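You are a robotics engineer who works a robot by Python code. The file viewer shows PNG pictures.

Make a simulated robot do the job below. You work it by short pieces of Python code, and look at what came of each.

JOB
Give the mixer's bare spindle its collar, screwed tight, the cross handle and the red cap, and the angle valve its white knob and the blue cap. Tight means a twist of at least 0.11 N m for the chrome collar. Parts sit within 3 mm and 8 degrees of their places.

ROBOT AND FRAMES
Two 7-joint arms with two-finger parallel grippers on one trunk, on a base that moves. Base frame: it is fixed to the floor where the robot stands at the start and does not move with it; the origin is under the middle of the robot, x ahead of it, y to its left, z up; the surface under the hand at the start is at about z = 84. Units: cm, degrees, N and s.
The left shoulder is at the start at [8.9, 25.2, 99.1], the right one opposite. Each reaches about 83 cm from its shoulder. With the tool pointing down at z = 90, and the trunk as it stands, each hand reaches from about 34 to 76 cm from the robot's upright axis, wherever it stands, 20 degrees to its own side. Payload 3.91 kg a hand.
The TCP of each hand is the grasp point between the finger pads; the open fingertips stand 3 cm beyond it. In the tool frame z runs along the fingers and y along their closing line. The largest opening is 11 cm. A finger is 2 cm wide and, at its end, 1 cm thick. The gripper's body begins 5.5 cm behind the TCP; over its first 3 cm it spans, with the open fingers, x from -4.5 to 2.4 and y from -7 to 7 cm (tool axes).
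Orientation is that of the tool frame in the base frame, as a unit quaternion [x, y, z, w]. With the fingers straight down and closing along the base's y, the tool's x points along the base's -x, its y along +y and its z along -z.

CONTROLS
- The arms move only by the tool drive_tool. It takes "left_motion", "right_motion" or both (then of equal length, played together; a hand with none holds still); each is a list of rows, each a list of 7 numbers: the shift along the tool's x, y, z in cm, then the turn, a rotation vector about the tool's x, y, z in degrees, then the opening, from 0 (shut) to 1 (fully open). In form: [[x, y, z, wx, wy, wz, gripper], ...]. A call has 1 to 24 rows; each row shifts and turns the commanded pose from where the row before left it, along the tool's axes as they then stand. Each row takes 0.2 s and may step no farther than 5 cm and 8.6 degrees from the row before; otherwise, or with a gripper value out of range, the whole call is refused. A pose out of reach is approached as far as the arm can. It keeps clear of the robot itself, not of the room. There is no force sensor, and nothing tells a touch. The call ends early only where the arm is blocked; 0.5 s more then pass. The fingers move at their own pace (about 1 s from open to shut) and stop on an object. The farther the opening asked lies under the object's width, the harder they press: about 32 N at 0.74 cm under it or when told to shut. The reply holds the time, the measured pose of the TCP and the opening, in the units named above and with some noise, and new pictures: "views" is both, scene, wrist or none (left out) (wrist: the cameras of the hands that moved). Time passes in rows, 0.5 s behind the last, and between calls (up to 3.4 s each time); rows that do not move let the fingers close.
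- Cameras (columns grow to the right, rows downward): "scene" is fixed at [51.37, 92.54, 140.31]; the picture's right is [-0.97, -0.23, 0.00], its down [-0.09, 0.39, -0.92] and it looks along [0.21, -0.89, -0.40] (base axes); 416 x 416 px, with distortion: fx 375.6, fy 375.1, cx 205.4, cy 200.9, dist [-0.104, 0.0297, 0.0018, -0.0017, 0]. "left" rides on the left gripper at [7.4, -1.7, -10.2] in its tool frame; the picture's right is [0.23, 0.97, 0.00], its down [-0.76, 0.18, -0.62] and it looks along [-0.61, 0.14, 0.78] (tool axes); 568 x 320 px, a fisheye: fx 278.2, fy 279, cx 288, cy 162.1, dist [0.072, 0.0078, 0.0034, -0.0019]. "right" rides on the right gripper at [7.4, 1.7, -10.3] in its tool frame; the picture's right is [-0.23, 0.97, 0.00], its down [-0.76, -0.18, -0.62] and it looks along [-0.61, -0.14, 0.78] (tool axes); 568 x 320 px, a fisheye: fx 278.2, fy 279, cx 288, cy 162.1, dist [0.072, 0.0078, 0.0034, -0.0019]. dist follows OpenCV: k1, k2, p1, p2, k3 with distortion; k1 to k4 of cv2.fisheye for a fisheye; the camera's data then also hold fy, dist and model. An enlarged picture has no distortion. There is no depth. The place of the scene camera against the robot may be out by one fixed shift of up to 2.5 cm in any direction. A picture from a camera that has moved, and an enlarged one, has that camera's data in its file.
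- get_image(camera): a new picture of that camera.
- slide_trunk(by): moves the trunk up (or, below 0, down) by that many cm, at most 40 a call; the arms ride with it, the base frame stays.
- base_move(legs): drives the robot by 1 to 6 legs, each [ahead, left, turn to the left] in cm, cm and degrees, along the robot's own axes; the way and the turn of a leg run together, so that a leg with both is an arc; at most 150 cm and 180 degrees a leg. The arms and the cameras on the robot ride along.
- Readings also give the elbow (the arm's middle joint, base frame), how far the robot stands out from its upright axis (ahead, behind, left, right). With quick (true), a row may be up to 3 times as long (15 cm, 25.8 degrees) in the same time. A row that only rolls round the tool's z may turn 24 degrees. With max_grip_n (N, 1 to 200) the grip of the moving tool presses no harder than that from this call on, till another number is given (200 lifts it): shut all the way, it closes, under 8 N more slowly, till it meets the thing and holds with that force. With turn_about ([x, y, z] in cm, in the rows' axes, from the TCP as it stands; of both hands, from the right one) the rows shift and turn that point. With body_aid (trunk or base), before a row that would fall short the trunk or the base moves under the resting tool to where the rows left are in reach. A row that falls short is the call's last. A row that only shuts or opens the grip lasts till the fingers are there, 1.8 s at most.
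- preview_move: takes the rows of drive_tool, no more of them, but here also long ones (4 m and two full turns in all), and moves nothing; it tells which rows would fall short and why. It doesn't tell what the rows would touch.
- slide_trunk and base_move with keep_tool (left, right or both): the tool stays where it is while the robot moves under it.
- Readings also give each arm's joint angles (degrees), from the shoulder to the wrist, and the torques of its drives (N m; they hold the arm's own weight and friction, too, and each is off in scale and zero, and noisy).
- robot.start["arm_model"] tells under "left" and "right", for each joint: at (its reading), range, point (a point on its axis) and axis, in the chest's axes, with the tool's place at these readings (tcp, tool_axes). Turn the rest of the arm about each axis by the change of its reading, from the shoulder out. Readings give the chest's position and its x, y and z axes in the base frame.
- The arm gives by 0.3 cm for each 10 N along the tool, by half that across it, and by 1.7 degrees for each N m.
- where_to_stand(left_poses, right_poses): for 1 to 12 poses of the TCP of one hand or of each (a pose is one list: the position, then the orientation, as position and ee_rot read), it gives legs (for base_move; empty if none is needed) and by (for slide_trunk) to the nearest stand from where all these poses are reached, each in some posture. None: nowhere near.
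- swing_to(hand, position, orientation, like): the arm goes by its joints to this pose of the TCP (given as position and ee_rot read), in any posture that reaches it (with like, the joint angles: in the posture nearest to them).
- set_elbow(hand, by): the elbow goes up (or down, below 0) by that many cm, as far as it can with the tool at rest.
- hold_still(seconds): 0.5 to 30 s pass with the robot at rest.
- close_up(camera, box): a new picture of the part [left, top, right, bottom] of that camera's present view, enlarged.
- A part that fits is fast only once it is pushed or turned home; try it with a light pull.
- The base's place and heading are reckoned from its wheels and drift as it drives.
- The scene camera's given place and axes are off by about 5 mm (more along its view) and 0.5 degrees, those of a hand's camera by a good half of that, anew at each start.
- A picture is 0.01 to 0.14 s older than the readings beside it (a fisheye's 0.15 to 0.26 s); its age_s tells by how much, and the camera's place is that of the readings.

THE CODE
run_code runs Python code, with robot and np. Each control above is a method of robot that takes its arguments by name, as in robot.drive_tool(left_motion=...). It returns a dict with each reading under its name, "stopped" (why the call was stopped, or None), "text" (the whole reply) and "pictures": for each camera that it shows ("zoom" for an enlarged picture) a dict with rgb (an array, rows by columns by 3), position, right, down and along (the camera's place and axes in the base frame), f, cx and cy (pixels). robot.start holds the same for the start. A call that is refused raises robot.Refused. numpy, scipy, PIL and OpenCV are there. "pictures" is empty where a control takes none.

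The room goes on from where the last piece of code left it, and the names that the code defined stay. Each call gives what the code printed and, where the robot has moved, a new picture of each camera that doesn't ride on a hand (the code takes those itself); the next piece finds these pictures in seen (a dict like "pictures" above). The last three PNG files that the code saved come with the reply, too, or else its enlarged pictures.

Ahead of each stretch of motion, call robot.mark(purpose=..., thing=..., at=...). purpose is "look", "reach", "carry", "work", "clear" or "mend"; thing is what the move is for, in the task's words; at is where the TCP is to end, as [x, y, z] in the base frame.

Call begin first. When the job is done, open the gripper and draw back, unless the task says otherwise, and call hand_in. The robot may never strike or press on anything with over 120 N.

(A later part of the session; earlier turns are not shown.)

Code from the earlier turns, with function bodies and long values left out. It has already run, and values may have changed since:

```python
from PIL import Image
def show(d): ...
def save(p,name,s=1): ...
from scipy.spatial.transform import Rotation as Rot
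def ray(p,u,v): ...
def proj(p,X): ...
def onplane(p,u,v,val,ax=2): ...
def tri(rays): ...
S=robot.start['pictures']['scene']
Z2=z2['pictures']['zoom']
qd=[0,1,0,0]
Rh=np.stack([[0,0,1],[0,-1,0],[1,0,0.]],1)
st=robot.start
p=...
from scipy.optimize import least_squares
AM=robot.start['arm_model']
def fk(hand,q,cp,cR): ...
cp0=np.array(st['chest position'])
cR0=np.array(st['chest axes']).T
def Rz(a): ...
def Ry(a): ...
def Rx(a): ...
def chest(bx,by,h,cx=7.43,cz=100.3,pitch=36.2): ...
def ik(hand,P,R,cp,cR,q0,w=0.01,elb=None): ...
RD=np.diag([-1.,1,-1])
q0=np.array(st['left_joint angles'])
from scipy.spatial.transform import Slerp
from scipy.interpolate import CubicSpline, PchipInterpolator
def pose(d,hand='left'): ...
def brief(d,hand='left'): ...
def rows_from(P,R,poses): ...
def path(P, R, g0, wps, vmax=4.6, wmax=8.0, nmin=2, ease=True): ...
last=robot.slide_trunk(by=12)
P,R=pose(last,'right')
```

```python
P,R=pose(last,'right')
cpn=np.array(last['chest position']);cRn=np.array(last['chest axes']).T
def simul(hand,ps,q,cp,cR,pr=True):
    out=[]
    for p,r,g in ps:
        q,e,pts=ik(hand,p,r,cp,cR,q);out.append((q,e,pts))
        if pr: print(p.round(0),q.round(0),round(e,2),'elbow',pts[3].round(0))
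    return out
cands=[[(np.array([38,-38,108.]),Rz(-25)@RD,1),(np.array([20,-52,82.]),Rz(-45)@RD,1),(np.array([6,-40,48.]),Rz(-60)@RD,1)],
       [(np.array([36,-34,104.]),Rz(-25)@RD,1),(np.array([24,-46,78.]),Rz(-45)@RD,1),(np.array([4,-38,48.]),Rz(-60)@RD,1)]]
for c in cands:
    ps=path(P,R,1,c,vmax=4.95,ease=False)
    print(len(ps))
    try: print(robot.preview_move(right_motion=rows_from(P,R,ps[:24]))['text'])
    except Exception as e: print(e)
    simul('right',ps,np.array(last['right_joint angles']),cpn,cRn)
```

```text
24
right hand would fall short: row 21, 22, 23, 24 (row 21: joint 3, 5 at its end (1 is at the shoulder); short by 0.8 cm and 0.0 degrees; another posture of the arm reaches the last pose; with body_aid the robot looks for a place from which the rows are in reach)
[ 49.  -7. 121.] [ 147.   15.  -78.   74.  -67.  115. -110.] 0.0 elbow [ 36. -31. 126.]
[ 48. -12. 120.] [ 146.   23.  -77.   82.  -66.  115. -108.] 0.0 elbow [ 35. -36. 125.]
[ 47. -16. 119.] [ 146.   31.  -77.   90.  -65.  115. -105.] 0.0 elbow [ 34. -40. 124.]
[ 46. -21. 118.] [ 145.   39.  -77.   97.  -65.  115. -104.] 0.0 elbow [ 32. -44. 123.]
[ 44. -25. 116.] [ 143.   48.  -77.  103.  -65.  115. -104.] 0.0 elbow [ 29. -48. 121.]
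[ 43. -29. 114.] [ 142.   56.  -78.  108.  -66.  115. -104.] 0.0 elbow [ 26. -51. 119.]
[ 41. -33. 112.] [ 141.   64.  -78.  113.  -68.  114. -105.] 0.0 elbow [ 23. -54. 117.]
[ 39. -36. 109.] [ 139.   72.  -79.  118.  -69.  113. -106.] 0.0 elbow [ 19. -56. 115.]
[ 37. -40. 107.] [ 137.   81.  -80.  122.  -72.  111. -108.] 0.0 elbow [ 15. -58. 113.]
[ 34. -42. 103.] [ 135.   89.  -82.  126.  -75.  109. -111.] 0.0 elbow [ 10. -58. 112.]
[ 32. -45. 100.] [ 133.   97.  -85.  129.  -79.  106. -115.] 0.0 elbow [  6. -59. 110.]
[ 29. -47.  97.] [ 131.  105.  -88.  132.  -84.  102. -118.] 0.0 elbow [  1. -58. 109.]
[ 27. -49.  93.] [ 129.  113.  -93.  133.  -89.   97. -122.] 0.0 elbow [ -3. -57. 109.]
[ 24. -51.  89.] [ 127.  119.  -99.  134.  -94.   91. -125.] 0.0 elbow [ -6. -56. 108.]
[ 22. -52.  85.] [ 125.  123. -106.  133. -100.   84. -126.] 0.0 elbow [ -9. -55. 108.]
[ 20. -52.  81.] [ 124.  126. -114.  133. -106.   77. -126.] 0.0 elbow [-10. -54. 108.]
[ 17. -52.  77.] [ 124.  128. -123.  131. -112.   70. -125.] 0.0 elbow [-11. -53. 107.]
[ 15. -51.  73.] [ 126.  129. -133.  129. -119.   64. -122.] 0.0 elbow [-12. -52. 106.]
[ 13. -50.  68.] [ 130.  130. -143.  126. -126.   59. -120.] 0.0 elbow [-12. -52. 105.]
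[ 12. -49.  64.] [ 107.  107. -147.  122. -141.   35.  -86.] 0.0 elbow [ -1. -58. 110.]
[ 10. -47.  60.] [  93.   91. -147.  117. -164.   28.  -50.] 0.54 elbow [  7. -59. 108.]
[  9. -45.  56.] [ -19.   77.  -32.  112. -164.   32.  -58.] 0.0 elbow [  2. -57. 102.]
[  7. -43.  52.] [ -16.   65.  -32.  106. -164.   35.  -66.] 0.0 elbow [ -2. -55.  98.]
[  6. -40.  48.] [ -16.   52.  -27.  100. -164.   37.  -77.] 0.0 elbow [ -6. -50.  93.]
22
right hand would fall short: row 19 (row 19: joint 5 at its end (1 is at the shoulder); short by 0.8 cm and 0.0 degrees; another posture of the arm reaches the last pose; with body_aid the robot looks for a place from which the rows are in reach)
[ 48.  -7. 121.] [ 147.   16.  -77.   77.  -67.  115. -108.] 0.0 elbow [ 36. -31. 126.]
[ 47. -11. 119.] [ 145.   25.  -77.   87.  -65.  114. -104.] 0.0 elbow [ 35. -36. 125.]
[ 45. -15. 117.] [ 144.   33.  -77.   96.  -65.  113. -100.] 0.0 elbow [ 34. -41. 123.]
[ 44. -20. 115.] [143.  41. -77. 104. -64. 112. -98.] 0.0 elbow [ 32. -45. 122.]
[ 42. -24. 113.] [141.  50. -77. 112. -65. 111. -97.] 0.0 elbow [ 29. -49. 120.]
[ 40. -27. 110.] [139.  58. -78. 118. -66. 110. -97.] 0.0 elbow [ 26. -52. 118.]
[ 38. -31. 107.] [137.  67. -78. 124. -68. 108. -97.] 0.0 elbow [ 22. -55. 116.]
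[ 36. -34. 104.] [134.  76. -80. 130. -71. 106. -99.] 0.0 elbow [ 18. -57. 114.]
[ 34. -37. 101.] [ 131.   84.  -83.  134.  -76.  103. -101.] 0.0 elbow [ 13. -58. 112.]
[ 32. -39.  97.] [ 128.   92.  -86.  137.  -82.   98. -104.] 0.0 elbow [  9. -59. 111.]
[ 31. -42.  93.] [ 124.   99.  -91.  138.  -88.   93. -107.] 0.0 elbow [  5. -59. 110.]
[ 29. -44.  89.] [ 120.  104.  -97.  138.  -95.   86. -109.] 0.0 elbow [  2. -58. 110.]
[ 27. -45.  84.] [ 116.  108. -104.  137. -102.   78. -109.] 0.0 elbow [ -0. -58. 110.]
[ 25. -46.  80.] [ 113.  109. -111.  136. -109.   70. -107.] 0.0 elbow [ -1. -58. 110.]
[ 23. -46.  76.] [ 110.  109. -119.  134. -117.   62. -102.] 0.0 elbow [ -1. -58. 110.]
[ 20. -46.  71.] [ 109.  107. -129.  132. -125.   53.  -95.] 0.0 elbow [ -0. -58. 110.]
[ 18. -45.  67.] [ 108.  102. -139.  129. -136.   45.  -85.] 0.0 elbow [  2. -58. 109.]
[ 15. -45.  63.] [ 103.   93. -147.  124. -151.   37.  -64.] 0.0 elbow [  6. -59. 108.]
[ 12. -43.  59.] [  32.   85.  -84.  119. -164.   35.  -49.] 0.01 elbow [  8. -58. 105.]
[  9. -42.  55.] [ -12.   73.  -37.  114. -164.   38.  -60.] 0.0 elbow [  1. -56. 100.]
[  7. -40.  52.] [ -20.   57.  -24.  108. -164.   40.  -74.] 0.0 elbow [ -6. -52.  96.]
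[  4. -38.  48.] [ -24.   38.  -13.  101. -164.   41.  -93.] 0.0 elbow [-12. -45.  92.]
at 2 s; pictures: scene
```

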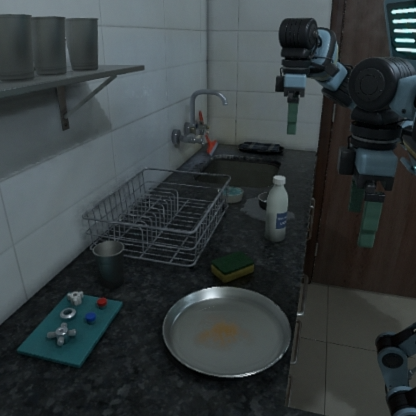

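```python
ps=path(P,R,1,[(np.array([36,-34,104.]),Rz(-25)@RD,1),(np.array([23,-47,80.]),Rz(-45)@RD,1)],vmax=4.9)
o=simul('right',ps,np.array(last['right_joint angles']),cpn,cRn,False);qa=o[-1][0];print(qa.round())
for qt in ([10,12,-30,40,-60,10,-100],[5,10,-20,45,-90,15,-100]):
    qt=np.array(qt,float)
    for t in np.linspace(0,1,7):
        p,r_,pts=fk('right',qa+(qt-qa)*t,cpn,cRn);print(round(t,2),p.round(),r_[:,2].round(2),pts[3].round(),pts[5].round())
    print('direct')
    qb=np.array(last['right_joint angles'])
    for t in np.linspace(0,1,9):
        p,r_,pts=fk('right',qb+(qt-qb)*t,cpn,cRn);print(round(t,2),p.round(),r_[:,2].round(2),pts[3].round(),pts[5].round())
```

```text
[ 114.  114. -112.  137. -109.   70. -110.]
0.0 [ 23. -47.  80.] [ 0.  0. -1.] [ -4. -57. 110.] [ 23. -47.  99.]
0.17 [ 31. -48.  77.] [ 0.01  0.06 -1.  ] [  6. -59. 110.] [ 31. -49.  95.]
0.33 [ 39. -43.  70.] [ 0.05  0.24 -0.97] [ 14. -57. 105.] [ 38. -48.  89.]
0.5 [ 43. -35.  62.] [ 0.14  0.46 -0.88] [ 17. -54.  96.] [ 41. -44.  78.]
0.67 [ 42. -29.  51.] [ 0.27  0.58 -0.77] [ 15. -47.  87.] [ 37. -40.  66.]
0.83 [ 32. -25.  40.] [ 0.37  0.51 -0.78] [  8. -40.  80.] [ 25. -35.  55.]
1.0 [  9. -21.  31.] [ 0.24  0.32 -0.91] [ -1. -31.  79.] [  4. -27.  48.]
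direct
0.0 [ 50.  -2. 122.] [-0. -0. -1.] [ 36. -26. 127.] [ 50.  -2. 141.]
0.12 [ 54.   2. 112.] [-0.21  0.33 -0.92] [ 40. -26. 118.] [ 58.  -5. 130.]
0.25 [ 57.   4. 102.] [-0.32  0.62 -0.72] [ 40. -27. 108.] [ 63.  -7. 116.]
0.38 [59.  5. 92.] [-0.27  0.84 -0.48] [ 38. -28.  99.] [ 64. -10. 101.]
0.5 [59.  4. 79.] [-0.09  0.95 -0.31] [ 34. -28.  90.] [ 60. -14.  85.]
0.62 [55.  1. 65.] [ 0.16  0.94 -0.3 ] [ 27. -29.  83.] [ 52. -17.  70.]
0.75 [46. -5. 50.] [ 0.35  0.82 -0.45] [ 18. -29.  79.] [ 39. -21.  58.]
0.88 [ 30. -12.  38.] [ 0.39  0.61 -0.69] [  8. -30.  77.] [ 23. -24.  51.]
1.0 [  9. -21.  31.] [ 0.24  0.32 -0.91] [ -1. -31.  79.] [  4. -27.  48.]
0.0 [ 23. -47.  80.] [ 0.  0. -1.] [ -4. -57. 110.] [ 23. -47.  99.]
0.17 [ 32. -49.  77.] [ 0.04 -0.   -1.  ] [  6. -59. 111.] [ 31. -49.  96.]
0.33 [ 40. -44.  71.] [ 0.11  0.14 -0.98] [ 14. -57. 105.] [ 38. -46.  89.]
0.5 [ 44. -36.  62.] [ 0.17  0.35 -0.92] [ 17. -53.  96.] [ 41. -42.  79.]
0.67 [ 42. -29.  51.] [ 0.26  0.49 -0.83] [ 14. -47.  86.] [ 37. -38.  67.]
0.83 [ 30. -25.  40.] [ 0.31  0.48 -0.82] [  6. -39.  80.] [ 24. -34.  55.]
1.0 [  6. -21.  32.] [ 0.19  0.35 -0.92] [ -4. -30.  79.] [  3. -28.  49.]
direct
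0.0 [ 50.  -2. 122.] [-0. -0. -1.] [ 36. -26. 127.] [ 50.  -2. 141.]
0.12 [ 55.   1. 112.] [-0.17  0.31 -0.94] [ 40. -26. 118.] [ 58.  -4. 130.]
0.25 [ 58.   4. 101.] [-0.26  0.58 -0.77] [ 40. -27. 108.] [ 63.  -7. 116.]
0.38 [59.  5. 90.] [-0.23  0.78 -0.58] [ 38. -27.  98.] [ 64. -10. 101.]
0.5 [58.  4. 77.] [-0.09  0.89 -0.44] [ 33. -28.  89.] [ 60. -13.  85.]
0.62 [53.  0. 62.] [ 0.11  0.9  -0.43] [ 25. -28.  83.] [ 51. -17.  70.]
0.75 [43. -5. 48.] [ 0.26  0.8  -0.54] [ 16. -29.  78.] [ 38. -20.  59.]
0.88 [ 27. -12.  37.] [ 0.3   0.61 -0.73] [  6. -29.  77.] [ 21. -24.  51.]
1.0 [  6. -21.  32.] [ 0.19  0.35 -0.92] [ -4. -30.  79.] [  3. -28.  49.]
at 2 s; pictures: none, as the robot has not moved
```

```python
for e1,yaw in (([10,-52,84],-70),([4,-54,86],-80),([8,-58,84],-70)):
    ps=path(P,R,1,[(np.array([35,-38,106.]),Rz(-30)@RD,1),(np.array(e1,float),Rz(yaw)@RD,1)],vmax=4.9)
    print(len(ps),robot.preview_move(right_motion=rows_from(P,R,ps[:24]))['text'])
    o=simul('right',ps,np.array(last['right_joint angles']),cpn,cRn,False);qa=o[-1][0];print(qa.round())
    for qt in ([10,22,-20,35,-90,5,-100],):
        qt=np.array(qt,float)
        for t in np.linspace(0,1,7):
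            p,r_,pts=fk('right',qa+(qt-qa)*t,cpn,cRn);print(round(t,2),p.round(),r_[:,2].round(2),pts[3].round(),pts[5].round())
```

```text
18 every row is in reach
[ 117.  147. -107.  139. -103.   76. -116.]
0.0 [ 10. -52.  84.] [ 0. -0. -1.] [-19. -46. 111.] [ 10. -52. 103.]
0.17 [ 20. -62.  86.] [ 0.05 -0.17 -0.98] [ -9. -54. 116.] [ 19. -59. 105.]
0.33 [ 34. -64.  83.] [ 0.19 -0.16 -0.97] [  3. -58. 115.] [ 30. -61. 101.]
0.5 [ 45. -60.  73.] [ 0.34 -0.02 -0.94] [ 12. -58. 106.] [ 38. -60.  91.]
0.67 [ 46. -55.  59.] [ 0.44  0.11 -0.89] [ 14. -54.  95.] [ 38. -57.  76.]
0.83 [ 35. -50.  43.] [ 0.43  0.08 -0.9 ] [  9. -47.  85.] [ 27. -52.  60.]
1.0 [  8. -43.  31.] [ 0.19 -0.05 -0.98] [ -1. -37.  80.] [  4. -42.  50.]
18 right hand would fall short: row 16, 17, 18 (row 16: joint 2 at its end (1 is at the shoulder); short by 0.8 cm and 1.0 degrees; another posture of the arm reaches the last pose; with body_aid the robot looks for a place from which the rows are in reach)
[  54.  146. -101.  136.  -72.   19. -128.]
0.0 [  4. -54.  86.] [ 0. -0. -1.] [ -4. -46. 134.] [  4. -54. 105.]
0.17 [ 13. -61.  79.] [ 0.05 -0.03 -1.  ] [  2. -54. 126.] [ 12. -60.  98.]
0.33 [ 24. -62.  70.] [ 0.19  0.01 -0.98] [  7. -58. 116.] [ 20. -62.  89.]
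0.5 [ 32. -59.  60.] [ 0.34  0.06 -0.94] [  9. -58. 104.] [ 25. -61.  78.]
0.67 [ 33. -56.  51.] [ 0.44  0.05 -0.9 ] [  8. -54.  93.] [ 25. -57.  68.]
0.83 [ 25. -52.  40.] [ 0.4  -0.01 -0.92] [  4. -47.  85.] [ 17. -52.  57.]
1.0 [  8. -43.  31.] [ 0.19 -0.05 -0.98] [ -1. -37.  80.] [  4. -42.  50.]
18 every row is in reach
[ 116.  147. -105.  128.  -98.   76. -129.]
0.0 [  8. -58.  84.] [ 0. -0. -1.] [-19. -46. 111.] [  8. -58. 103.]
0.17 [ 19. -68.  87.] [ 0.05 -0.2  -0.98] [ -9. -54. 116.] [ 18. -64. 106.]
0.33 [ 34. -69.  84.] [ 0.21 -0.21 -0.96] [  3. -58. 115.] [ 30. -65. 102.]
0.5 [ 45. -64.  74.] [ 0.35 -0.07 -0.93] [ 12. -58. 106.] [ 38. -63.  92.]
0.67 [ 46. -58.  59.] [ 0.44  0.06 -0.9 ] [ 14. -54.  95.] [ 38. -59.  76.]
0.83 [ 34. -51.  43.] [ 0.42  0.06 -0.91] [  9. -47.  85.] [ 26. -53.  60.]
1.0 [  8. -43.  31.] [ 0.19 -0.05 -0.98] [ -1. -37.  80.] [  4. -42.  50.]
at 2 s; pictures: scene
```

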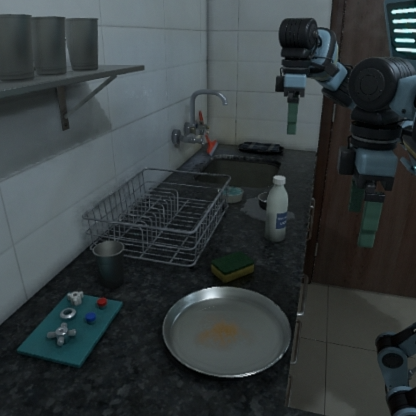

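```python
cands={}
cands['a']=[(np.array([36,-34,104.]),Rz(-20)@RD,1),(np.array([27,-44,72.]),Rz(-30)@Ry(-15)@RD,1),(np.array([8,-38,38.]),Rz(-40)@Ry(-25)@RD,1)]
cands['b']=[(np.array([36,-34,104.]),Rz(-20)@RD,1),(np.array([27,-42,72.]),Rz(-30)@RD,1),(np.array([8,-38,36.]),Rz(-40)@Ry(20)@RD,1)]
cands['c']=[(np.array([36,-34,104.]),Rz(-20)@RD,1),(np.array([26,-40,70.]),Rz(-20)@Rx(20)@RD,1),(np.array([8,-34,38.]),Rz(-20)@Rx(30)@RD,1)]
cands['d']=[(np.array([36,-36,104.]),Rz(-20)@RD,1),(np.array([26,-50,74.]),Rz(-20)@Rx(-15)@RD,1),(np.array([8,-42,36.]),Rz(-20)@Rx(-20)@RD,1)]
cands['e']=[(np.array([36,-34,104.]),Rz(-20)@RD,1),(np.array([26,-42,72.]),Rz(-20)@RD,1),(np.array([6,-38,34.]),Rz(-20)@RD,1)]
for k,c in cands.items():
    ps=path(P,R,1,c,vmax=4.95,ease=False)
    n=len(ps)
    pp=ps if n<=24 else ps[1:2*(n-24):2]+ps[2*(n-24):]
    print(k,n,robot.preview_move(right_motion=rows_from(P,R,pp))['text'])
    o=simul('right',ps,np.array(last['right_joint angles']),cpn,cRn,False)
    for i in(12,16,20,-1): print('  ',o[i][0].round(),o[i][2][3].round())
```

```text
a 24 right hand would fall short: row 18, 20, 21, 22, 23, 24 (row 18: joint 5 at its end (1 is at the shoulder); short by 4.8 cm and 2.0 degrees; another posture of the arm reaches the last pose; with body_aid the robot looks for a place from which the rows are in reach)
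   [ 113.  101. -103.  142. -113.   75. -110.] [  3. -58. 110.]
   [  46.   89.  -80.  129. -164.   50.  -72.] [  9. -58. 107.]
   [ -12.   -2.   26.  101. -164.   42. -172.] [-13. -25.  84.]
   [  -7.   -3.   21.   69. -164.   10. -172.] [-11. -24.  82.]
b 24 every row is in reach
   [ 112.   97. -102.  137. -103.   77. -111.] [  6. -59. 110.]
   [  94.   85. -121.  122. -126.   46.  -98.] [ 11. -58. 107.]
   [  70.   62. -126.   91. -126.   19.  -88.] [ 18. -53.  96.]
   [  42.   43. -104.   56.  -75.   16. -142.] [ 12. -46.  85.]
c 23 every row is in reach
   [ 112.  102. -107.  136.  -98.   61. -127.] [  3. -58. 110.]
   [  93.   87. -131.  116. -115.   15. -125.] [ 10. -58. 107.]
   [  29.   62.  -84.   84. -144.   -6. -109.] [  7. -53.  92.]
   [  26.   46.  -88.   59. -146.  -19. -108.] [  6. -47.  85.]
d 25 every row is in reach
   [ 117.  100.  -97.  133. -102.   90. -126.] [  4. -58. 110.]
   [ 100.   93. -120.  124. -130.   64. -113.] [  8. -59. 109.]
   [  74.   67. -127.  101. -153.   46.  -79.] [ 16. -55.  98.]
   [  48.   37. -122.   63. -160.   38.  -62.] [ 15. -43.  83.]
e 24 every row is in reach
   [ 111.   98. -103.  138. -105.   75. -118.] [  5. -59. 110.]
   [  91.   85. -124.  123. -138.   44. -100.] [ 11. -58. 106.]
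   [  37.   64.  -89.   94. -164.   31.  -84.] [  9. -54.  93.]
   [  11.   36.  -53.   58. -164.   20. -115.] [  0. -43.  83.]
at 2 s; pictures: scene
```

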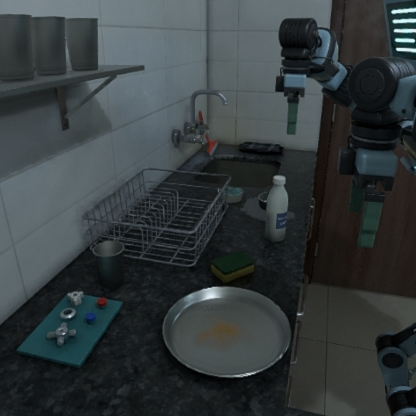

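```python
c=[(np.array([36,-34,104.]),Rz(-20)@RD,1),(np.array([24,-42,72.]),Rz(-25)@RD,1),(np.array([2,-37,36.]),Rz(-30)@RD,1)]
ps=path(P,R,1,c,vmax=4.95,ease=False)
rows=rows_from(P,R,ps)
t=robot.preview_move(right_motion=rows)['text'];print(len(ps),t)
if 'every row' in t:
    robot.mark(purpose='clear',thing='idle right arm, down to the side, clear of the end wall',at=[2,-37,36])
    last=robot.drive_tool(right_motion=rows)
    print(last['text'])
```

```text
24 every row is in reach
clock: 7.9
left_position: [37.89, 35.67, 115.64]
left_ee_rot: [0.0, 1.0, 0.0, -0.001]
left_opening: 11.01
left_joint angles: [18.9, 121.4, 37.0, 112.5, -51.8, 97.9, -141.5]
left_joint torques: [9.69, 11.01, 6.77, -4.62, 0.13, 0.11, -0.06]
left_elbow: [12.98, 52.94, 128.66]
right_position: [2.05, -36.95, 35.88]
right_ee_rot: [0.255, 0.967, 0.0, 0.001]
right_opening: 10.99
right_joint angles: [-4.2, 28.6, -26.6, 65.4, -164.0, 23.5, -127.3]
right_joint torques: [-7.4, 4.95, 0.84, 0.84, -0.06, 0.07, 0.07]
right_elbow: [-7.08, -40.03, 84.03]
right joints allow a turn about the tool's z of: [140.0, -40.0]
trunk travel left (down, up): [-37.0, 14.4]
robot x, y, heading: [0.0, 0.3, -0.3]
stands out: [43.1, 30.1, 60.7, 47.4]
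chest position: [5.39, -0.02, 111.38]
chest axes: [[0.8711, 0.0, -0.4912], [0.0, 1.0, 0.0001], [0.4912, -0.0001, 0.8711]]
at 8 s; pictures: scene
```

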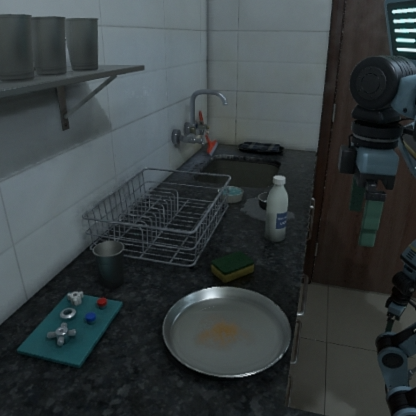

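```python
l2=robot.get_image(camera='left')['pictures']['left']
r2=robot.get_image(camera='right')['pictures']['right']
save(l2,'a.png',2);save(r2,'b.png',2)
for u,v in((0,0),(284,0),(567,0),(0,160),(567,160)): print(onplane(r2,u,v,0))
print(robot.where_to_stand(left_poses=[[94.6,38.3,88.2]+list(Rot.from_matrix(Rz(90)@RD).as_quat())])['text'])
```

```text
[-43.567 -70.12    0.   ]
[ -0.363 -35.39    0.   ]
[30.62  9.2   0.  ]
[ -33.977 -117.14     0.   ]
[76.971  2.37   0.   ]
legs: [[15.0, 15.0, 0.0], [0.0, 0.0, -60.0]]
by: 0.0
at 8 s; pictures: scene, a.png, b.png
```

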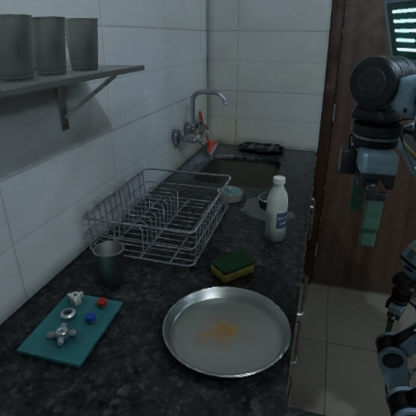

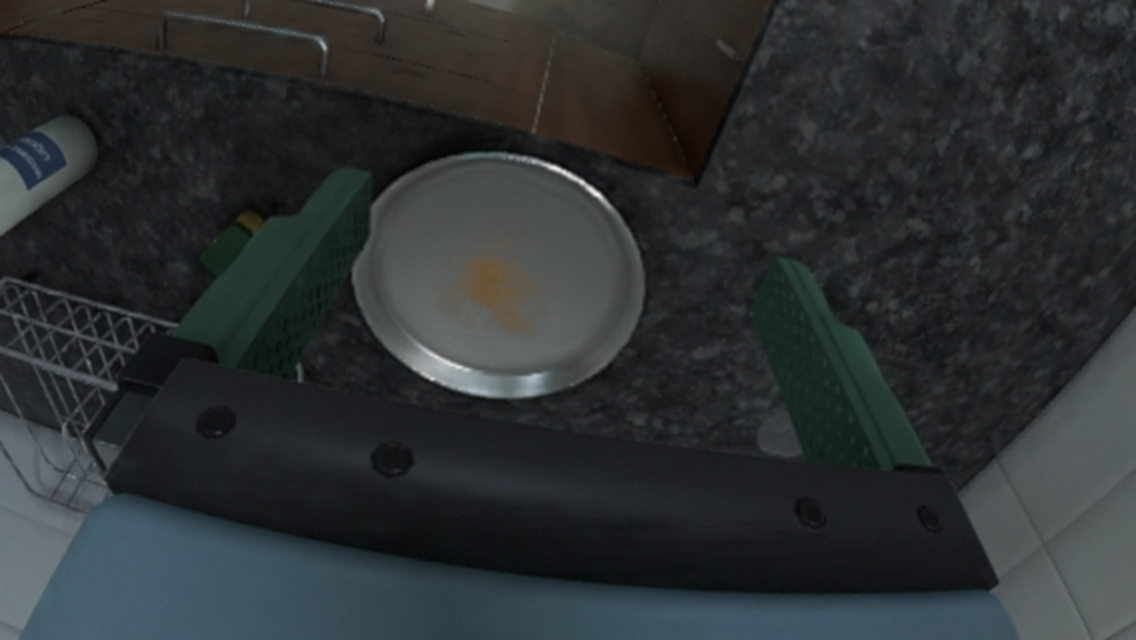

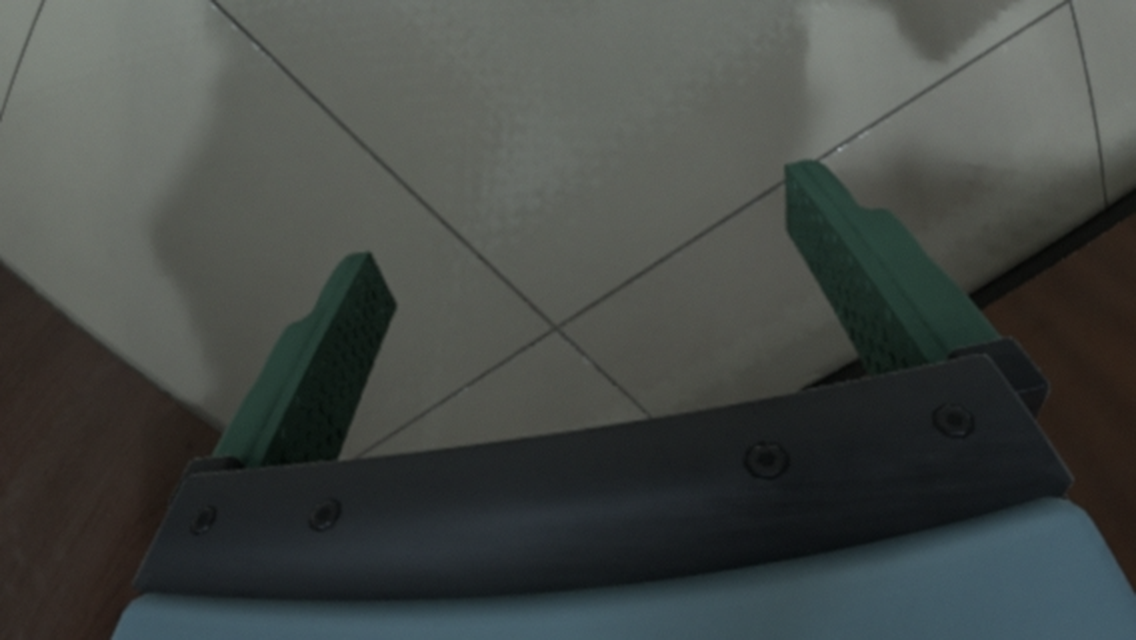

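```python
robot.mark(purpose='reach',thing='chrome collar',at=[63.6,-7.0,115.6])
last=robot.base_move(legs=[[8.7,14.3,-59.7]])
print(last['text'])
l3=robot.get_image(camera='left')['pictures']['left'];save(l3,'a.png',2)
```

```text
clock: 11.0
left_position: [63.98, -6.21, 115.78]
left_ee_rot: [0.49, 0.872, 0.001, -0.001]
left_opening: 11.01
left_joint angles: [18.9, 121.5, 37.0, 112.5, -51.8, 97.9, -141.5]
left_joint torques: [9.48, 9.77, 6.0, -4.14, -0.06, -0.03, 0.0]
left_elbow: [65.63, 23.94, 128.77]
right_position: [-16.6, -13.2, 35.73]
right_ee_rot: [0.699, 0.715, 0.002, 0.003]
right_opening: 10.99
right_joint angles: [-4.1, 28.5, -26.4, 65.6, -164.0, 23.6, -126.9]
right_joint torques: [-7.07, 5.03, 0.09, 0.67, 0.05, 0.05, -0.09]
right_elbow: [-23.96, -7.09, 84.33]
trunk travel left (down, up): [-36.9, 14.5]
robot x, y, heading: [14.07, 7.54, -58.5]
stands out: [43.1, 30.1, 60.6, 47.4]
chest position: [16.57, 3.15, 111.5]
chest axes: [[0.4523, -0.7447, -0.4908], [0.8549, 0.5188, 0.0006], [0.2542, -0.4198, 0.8713]]
at 11 s; pictures: scene, a.png
```

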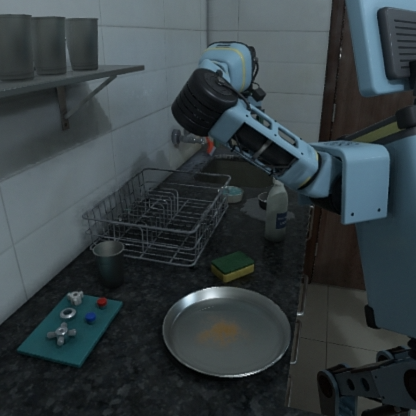

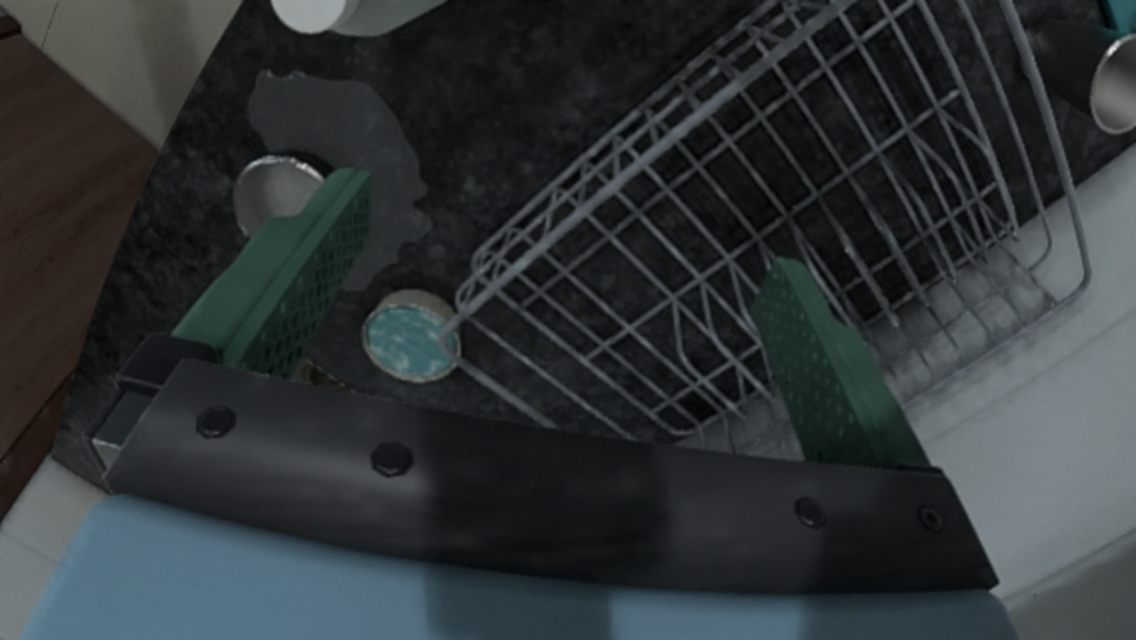

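```python
def chestof(d): return np.array(d['chest position']),np.array(d['chest axes']).T
CP,CR=pose(last);CG=1.0   # commanded pose
LOG=[]
def drive(ps,check=True,**kw):
    global CP,CR,CG,last
    rows=rows_from(CP,CR,ps)
    for i in range(0,len(rows),24):
        rr=rows[i:i+24]
        if check:
            t=robot.preview_move(left_motion=rr)['text']
            if 'every row' not in t: print('PREVIEW',t);return False
        last=robot.drive_tool(left_motion=rr,**kw)
        CP,CR,CG=ps[min(i+24,len(ps))-1]
        if last['stopped'] or 'short' in last['text']:
            print('STOPPED',last['text']);return False
    p,r=pose(last)
    print('at',p,'err',p-CP,'rot err',np.degrees(Rot.from_matrix(r@CR.T).as_rotvec()).round(2),'open',last['left_opening'],'q',last['left_joint angles'],'tau',last['left_joint torques'],'elbow',last['left_elbow'])
    return True
def go(wps,check=True,vmax=4.6,wmax=8.0,nmin=2,**kw):
    return drive(path(CP,CR,CG,[(np.array(w[0],float),w[1],w[2]) for w in wps],vmax=vmax,wmax=wmax,nmin=nmin),check,**kw)
def cam(name=None,s=2):
    p=robot.get_image(camera='left')['pictures']['left']
    if name: save(p,name,s)
    return p
def zoom(box,name=None,camera='left',s=2):
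    p=robot.close_up(camera=camera,box=[int(round(b)) for b in box])['pictures']['zoom']
    if name: save(p,name,s)
    return p
wps=[(np.array([82,24,106.]),Rz(35)@RD,0.7),(np.array([93.5,37.5,98.]),Rz(90)@RD,0.52)]
ps=path(CP,CR,CG,wps)
print(len(ps),robot.preview_move(left_motion=rows_from(CP,CR,ps))['text'])
o=simul('left',ps,np.array(last['left_joint angles']),*chestof(last))
```

```text
20 every row is in reach
[ 65.  -5. 115.] [  22.  119.   35.  114.  -53.  100. -138.] 0.0 elbow [ 66.  25. 128.]
[ 66.  -2. 115.] [  27.  113.   31.  115.  -56.  104. -131.] 0.0 elbow [ 66.  28. 125.]
[ 68.   1. 114.] [  33.  106.   29.  116.  -60.  110. -125.] 0.0 elbow [ 67.  29. 121.]
[ 69.   4. 113.] [  46.  101.   18.  117.  -63.  115. -119.] 0.0 elbow [ 67.  31. 118.]
[ 71.   6. 113.] [  68.  105.   -8.  116.  -64.  112. -119.] 0.0 elbow [ 65.  34. 119.]
[ 72.   9. 112.] [  76.  111.  -21.  116.  -64.  108. -119.] 0.0 elbow [ 63.  36. 120.]
[ 74.  11. 111.] [  80.  116.  -29.  114.  -64.  105. -118.] 0.0 elbow [ 61.  38. 121.]
[ 75.  14. 110.] [  82.  120.  -35.  112.  -65.  102. -117.] 0.0 elbow [ 59.  39. 122.]
[ 77.  16. 109.] [  83.  122.  -41.  110.  -66.  100. -115.] 0.0 elbow [ 58.  40. 122.]
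[ 78.  19. 108.] [  84.  124.  -45.  107.  -67.   98. -113.] 0.0 elbow [ 57.  40. 122.]
[ 80.  21. 107.] [  84.  125.  -49.  104.  -68.   96. -110.] 0.0 elbow [ 57.  41. 122.]
[ 81.  23. 106.] [  84.  126.  -52.  100.  -69.   94. -108.] 0.0 elbow [ 56.  41. 122.]
[ 83.  25. 105.] [  84.  126.  -55.   96.  -70.   92. -105.] 0.0 elbow [ 56.  41. 122.]
[ 85.  27. 104.] [  83.  125.  -58.   92.  -70.   91. -102.] 0.0 elbow [ 57.  41. 122.]
[ 86.  29. 103.] [ 83. 124. -60.  87. -70.  89. -99.] 0.0 elbow [ 57.  40. 122.]
[ 88.  31. 102.] [ 82. 123. -62.  81. -70.  88. -95.] 0.0 elbow [ 58.  40. 121.]
[ 89.  33. 101.] [ 81. 120. -64.  75. -70.  87. -92.] 0.0 elbow [ 59.  39. 121.]
[ 91.  35. 100.] [ 81. 118. -66.  68. -70.  87. -89.] 0.0 elbow [ 60.  39. 120.]
[93. 37. 99.] [ 80. 114. -67.  60. -70.  86. -86.] 0.0 elbow [ 62.  38. 119.]
[94. 38. 98.] [ 79. 112. -67.  56. -70.  86. -85.] 0.0 elbow [ 63.  37. 118.]
at 11 s; pictures: scene
```

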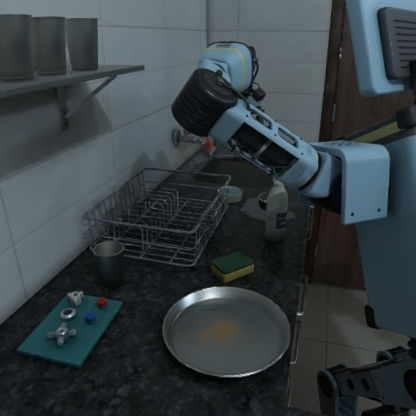

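```python
robot.mark(purpose='reach',thing='chrome collar',at=[94.6,38.3,88.2])
drive(ps)
A1=cam('a.png')
print(proj(A1,[[94.6,38.3,86],[91.3,45.2,88],[95,34,87.5]]))
```

```text
at [93.79 37.45 97.97] err [ 0.29 -0.05 -0.03] rot err [-0.16  0.   -0.24] open 5.7 q [71.6, 113.2, -65.9, 55.4, -63.8, 83.0, -87.0] tau [0.66, 17.61, 5.48, -2.87, 0.02, -0.11, 0.01] elbow [62.86, 36.4, 119.39]
[[275.893  74.716]
 [295.059 160.023]
 [281.839  27.019]]
at 15 s; pictures: scene, a.png
```

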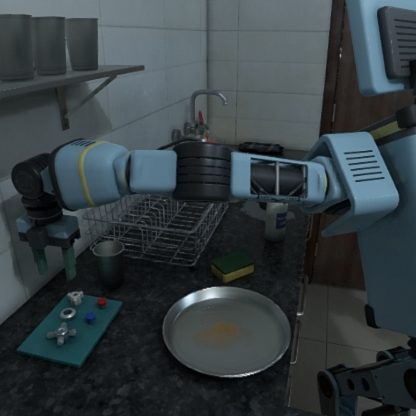

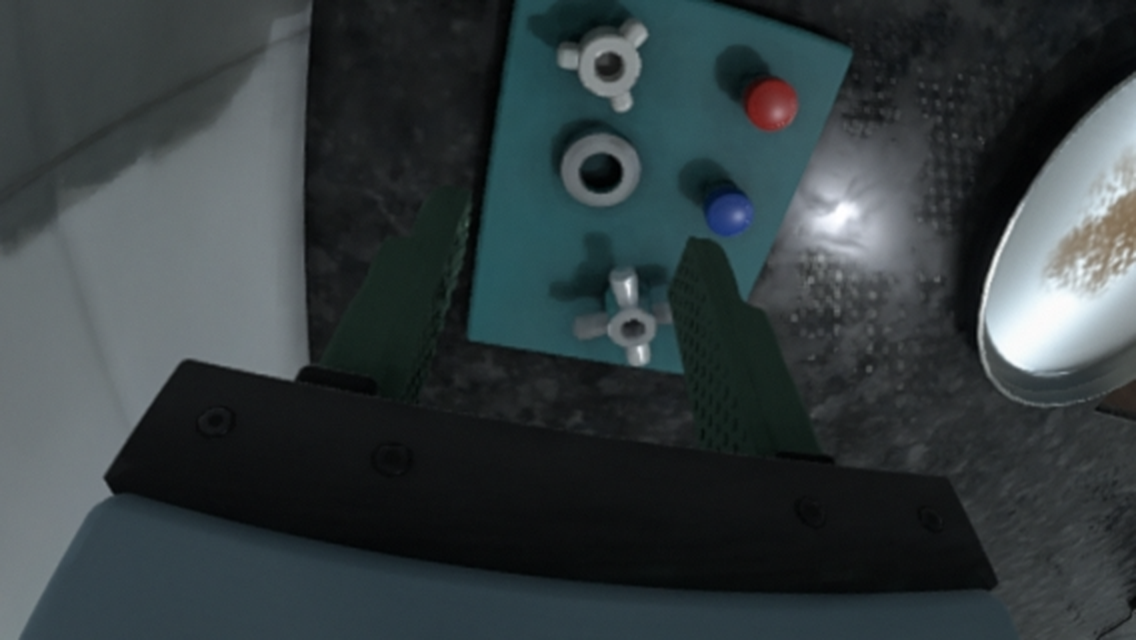

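```python
pp=[robot.get_image(camera='left') for i in range(8)]
print(pp[0].keys())
for p in pp: print(p['pictures']['left']['position'],p['pictures']['left']['along'],p['pictures']['left']['right'])
A1c=zoom([252,37,347,132],'a.png')
A1k=zoom([256,0,351,95],'b.png')
A1x=zoom([268,112,363,207],'c.png')
A1p=zoom([325,30,420,125])
for p in(A1c,A1k,A1x): print({k:v for k,v in p.items() if k!='rgb'},p['rgb'].shape)
```

```text
dict_keys(['stopped', 'text', 'taken', 'pictures'])
[ 95.42  29.91 108.28] [-0.137  0.606 -0.784] [-0.975 -0.224 -0.003]
[ 95.42  29.91 108.28] [-0.137  0.606 -0.784] [-0.975 -0.224 -0.003]
[ 95.42  29.91 108.28] [-0.137  0.606 -0.784] [-0.975 -0.224 -0.003]
[ 95.42  29.91 108.28] [-0.137  0.606 -0.784] [-0.975 -0.224 -0.003]
[ 95.42  29.91 108.28] [-0.137  0.606 -0.784] [-0.975 -0.224 -0.003]
[ 95.42  29.91 108.28] [-0.137  0.606 -0.784] [-0.975 -0.224 -0.003]
[ 95.42  29.91 108.28] [-0.137  0.606 -0.784] [-0.975 -0.224 -0.003]
[ 95.42  29.91 108.28] [-0.137  0.606 -0.784] [-0.975 -0.224 -0.003]
{'position': array([ 95.42,  29.91, 108.28]), 'right': array([-0.975, -0.224, -0.003]), 'down': array([-0.177,  0.763,  0.621]), 'along': array([-0.137,  0.606, -0.784]), 'f': 1531.8, 'cx': 215.3, 'cy': 733.4, 'age_s': 0.247} (568, 568, 3)
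{'position': array([ 95.42,  29.91, 108.28]), 'right': array([-0.975, -0.224, -0.003]), 'down': array([-0.177,  0.763,  0.621]), 'along': array([-0.137,  0.606, -0.784]), 'f': 1412.6, 'cx': 195.1, 'cy': 913.0, 'age_s': 0.247} (568, 568, 3)
{'position': array([ 95.42,  29.91, 108.28]), 'right': array([-0.975, -0.224, -0.003]), 'down': array([-0.177,  0.763,  0.621]), 'along': array([-0.137,  0.606, -0.784]), 'f': 1623.7, 'cx': 117.7, 'cy': 299.4, 'age_s': 0.247} (568, 568, 3)
at 15 s; pictures: a.png, b.png, c.png
```

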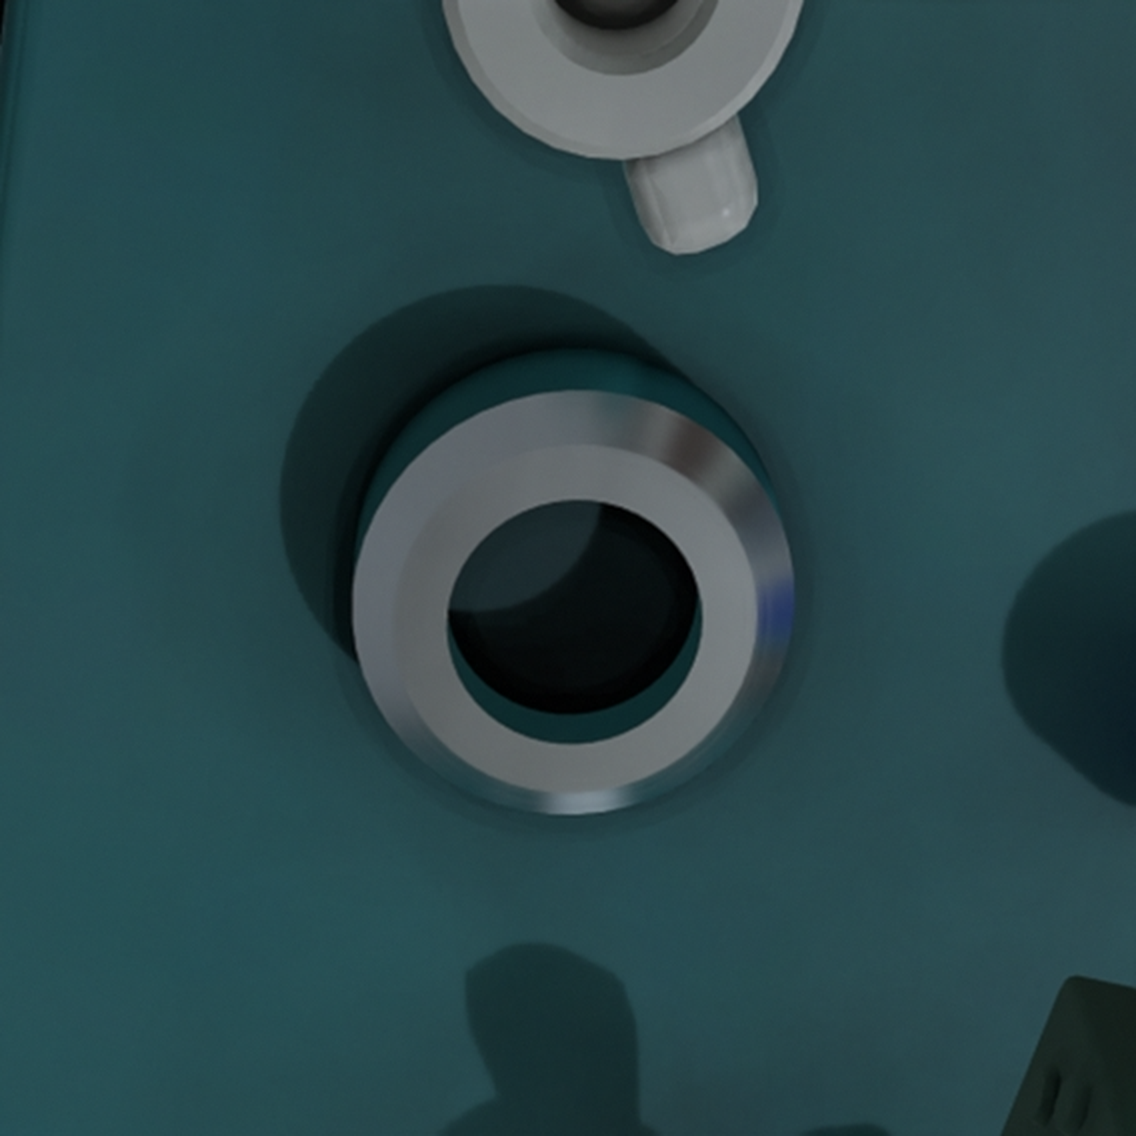

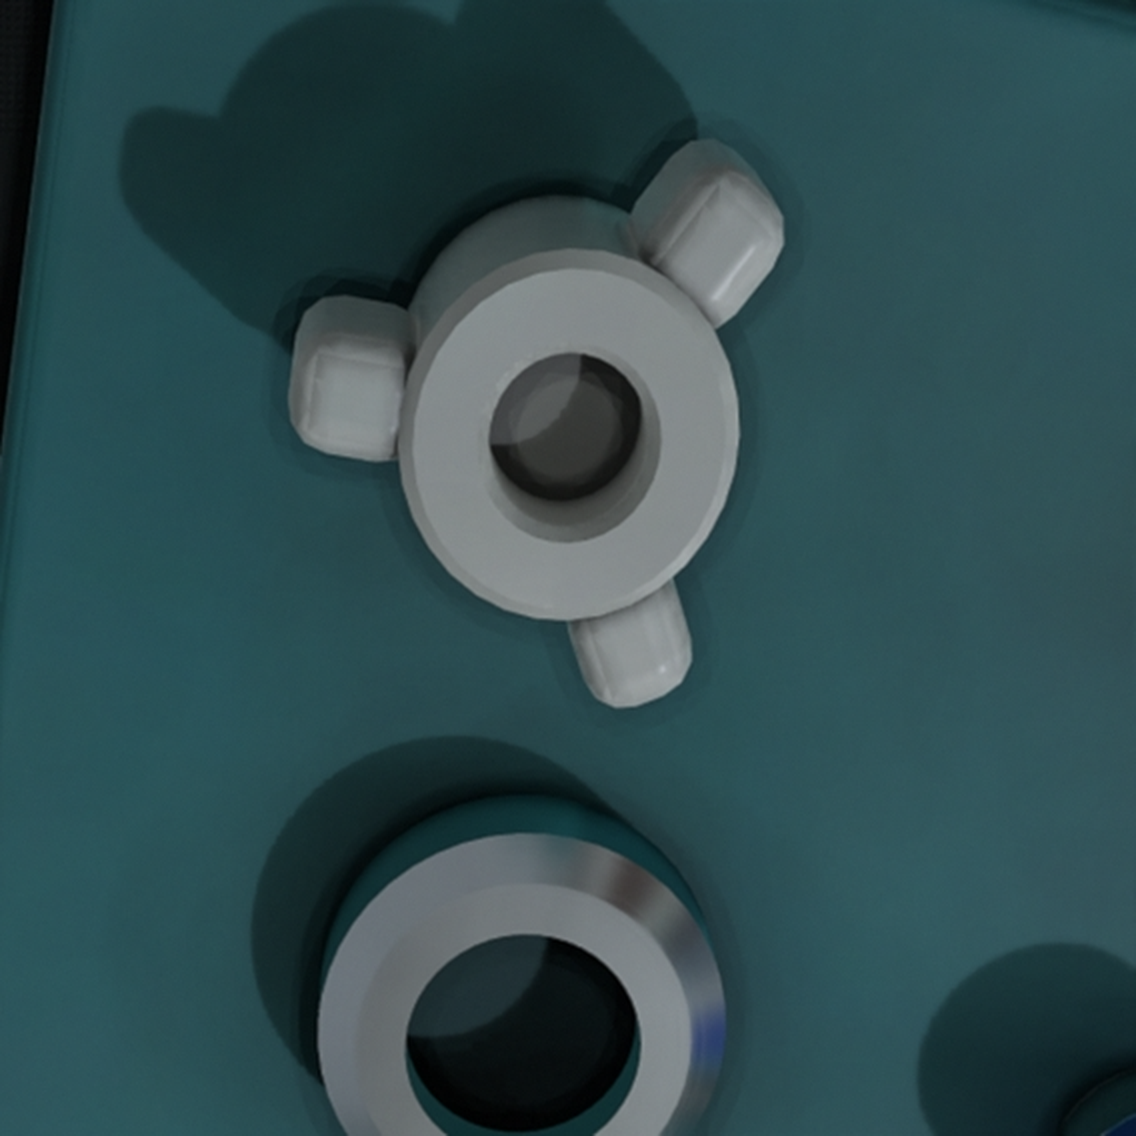

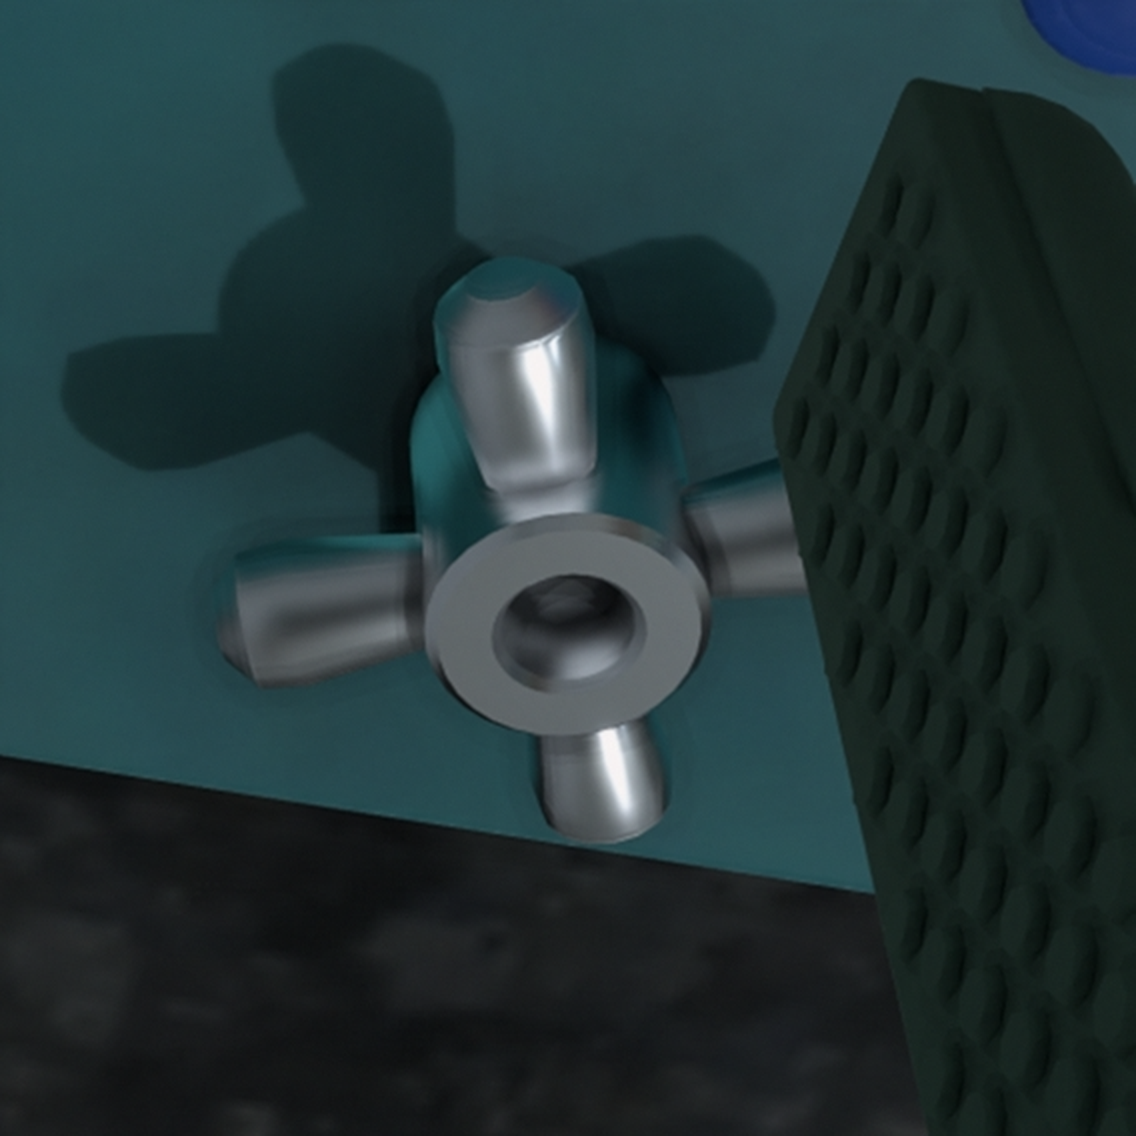

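```python
from scipy.ndimage import map_coordinates, gaussian_filter
from PIL import ImageDraw
def basis(n):
    n=np.array(n,float);n/=np.linalg.norm(n)
    a=np.cross(n,[0,0,1.]) if abs(n[2])<0.9 else np.cross(n,[1.,0,0]);a/=np.linalg.norm(a);return a,np.cross(n,a),n
def circ(c,r,n,N=120):
    a,b,n=basis(n);t=np.linspace(0,2*np.pi,N,endpoint=False)
    return np.array(c)+r*(np.cos(t)[:,None]*a+np.sin(t)[:,None]*b)
def backp(p,uv,c,n):
    out=[]
    for u,v in uv:
        o,d=ray(p,u,v);out.append(o+d*((np.array(c)-o)@n)/(d@n))
    return np.array(out)
def fitc(p,uv,c,n):
    # circle in the plane through c with normal n, from image points
    a,b,n=basis(n);X=backp(p,uv,c,n)-c;x=X@a;y=X@b
    s=np.linalg.lstsq(np.c_[2*x,2*y,np.ones(len(x))],x*x+y*y,rcond=None)[0]
    r0=np.sqrt(s[2]+s[0]**2+s[1]**2)
    f=least_squares(lambda q:np.hypot(x-q[0],y-q[1])-q[2],[s[0],s[1],r0],loss='soft_l1',f_scale=0.01)
    return np.array(c)+f.x[0]*a+f.x[1]*b,f.x[2],float(np.median(abs(f.fun)))
def edges(p,c,r,n,w=4,N=120,thr=2.0):
    uv=proj(p,circ(c,r,n,N));t=np.roll(uv,-1,0)-np.roll(uv,1,0);t/=np.linalg.norm(t,axis=1)[:,None];nn=np.c_[t[:,1],-t[:,0]]
    im=[gaussian_filter(p['rgb'][...,k].astype(float),0.7) for k in range(3)]
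    s=np.arange(-w,w+.01,0.25);out=[];H,W=im[0].shape
    for q,m in zip(uv,nn):
        pts=q+s[:,None]*m
        if pts.min()<1 or pts[:,0].max()>W-2 or pts[:,1].max()>H-2: continue
        g=np.sqrt(sum(np.gradient(map_coordinates(i,[pts[:,1],pts[:,0]],order=1),0.25)**2 for i in im))
        g=gaussian_filter(g,1.5);k=g.argmax()
        if g[k]>thr and 1<k<len(s)-2: out.append(pts[k])
    return np.array(out)
def refine(p,pts,c,n,s=2,ws=(4,2.5)):
    uv=(np.array(pts,float)+0.5)/s-0.5
    c,r,e=fitc(p,uv,np.array(c,float),n)
    for w in ws:
        uv=edges(p,c,r,n,w);c,r,e=fitc(p,uv,c,n)
    return c,r,e,uv
def overlay(p,name,circles=(),pts=(),s=2,gain=1.0,lines=()):
    a=np.clip(p['rgb'].astype(float)*gain,0,255).astype(np.uint8)
    im=Image.fromarray(a).resize((int(a.shape[1]*s),int(a.shape[0]*s)),Image.LANCZOS);d=ImageDraw.Draw(im)
    cols=['red','yellow','lime','cyan','magenta','orange','white']
    for i,(c,r,n) in enumerate(circles):
        for u,v in (proj(p,circ(c,r,n,72))+0.5)*s-0.5: d.ellipse([u-1,v-1,u+1,v+1],fill=cols[i%7])
    if len(pts):
        for u,v in (proj(p,np.array(pts))+0.5)*s-0.5:
            d.line([u-5,v,u+5,v],fill='red');d.line([u,v-5,u,v+5],fill='red')
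    for L in lines:
        uv=(proj(p,np.array(L))+0.5)*s-0.5;d.line([tuple(x) for x in uv],fill='yellow')
    im.save(name)
UP=np.array([0,0,1.])
for z in(85.5,86,86.5):
    c,r_,e,uv=refine(A1c,[(448,621),(575,499),(702,621),(575,744)],[94,38,z],UP);print(c,r_,e,len(uv))
    print(refine(A1c,[(353,610),(575,391),(794,595),(575,813)],[94,38,z-0.2],UP)[:3])
B1=zoom([20,235,120,335],camera='scene')
p,r=pose(last)
tips=[p+r@np.array([x,y*5.7/2,3]) for x in(-1,1) for y in(-1,1)]
overlay(B1,'a.png',pts=tips,s=2.5,gain=2)
save(A1p,'b.png',2)
```

```text
[92.237 39.106 85.5  ] 0.9944394027199305 0.0017231436440175996 120
(array([92.248, 39.08 , 85.3  ]), np.float64(1.729408032380847), 0.002359082613296426)
[92.307 38.904 86.   ] 0.9726108458536118 0.001685605202365159 120
(array([92.317, 38.88 , 85.8  ]), np.float64(1.6917788052614688), 0.0023068767661601486)
[92.377 38.702 86.5  ] 0.950782369515546 0.0016480472468906049 120
(array([92.386, 38.681, 86.3  ]), np.float64(1.654149591457818), 0.0022546921415963483)
at 15 s; pictures: a.png, b.png
```

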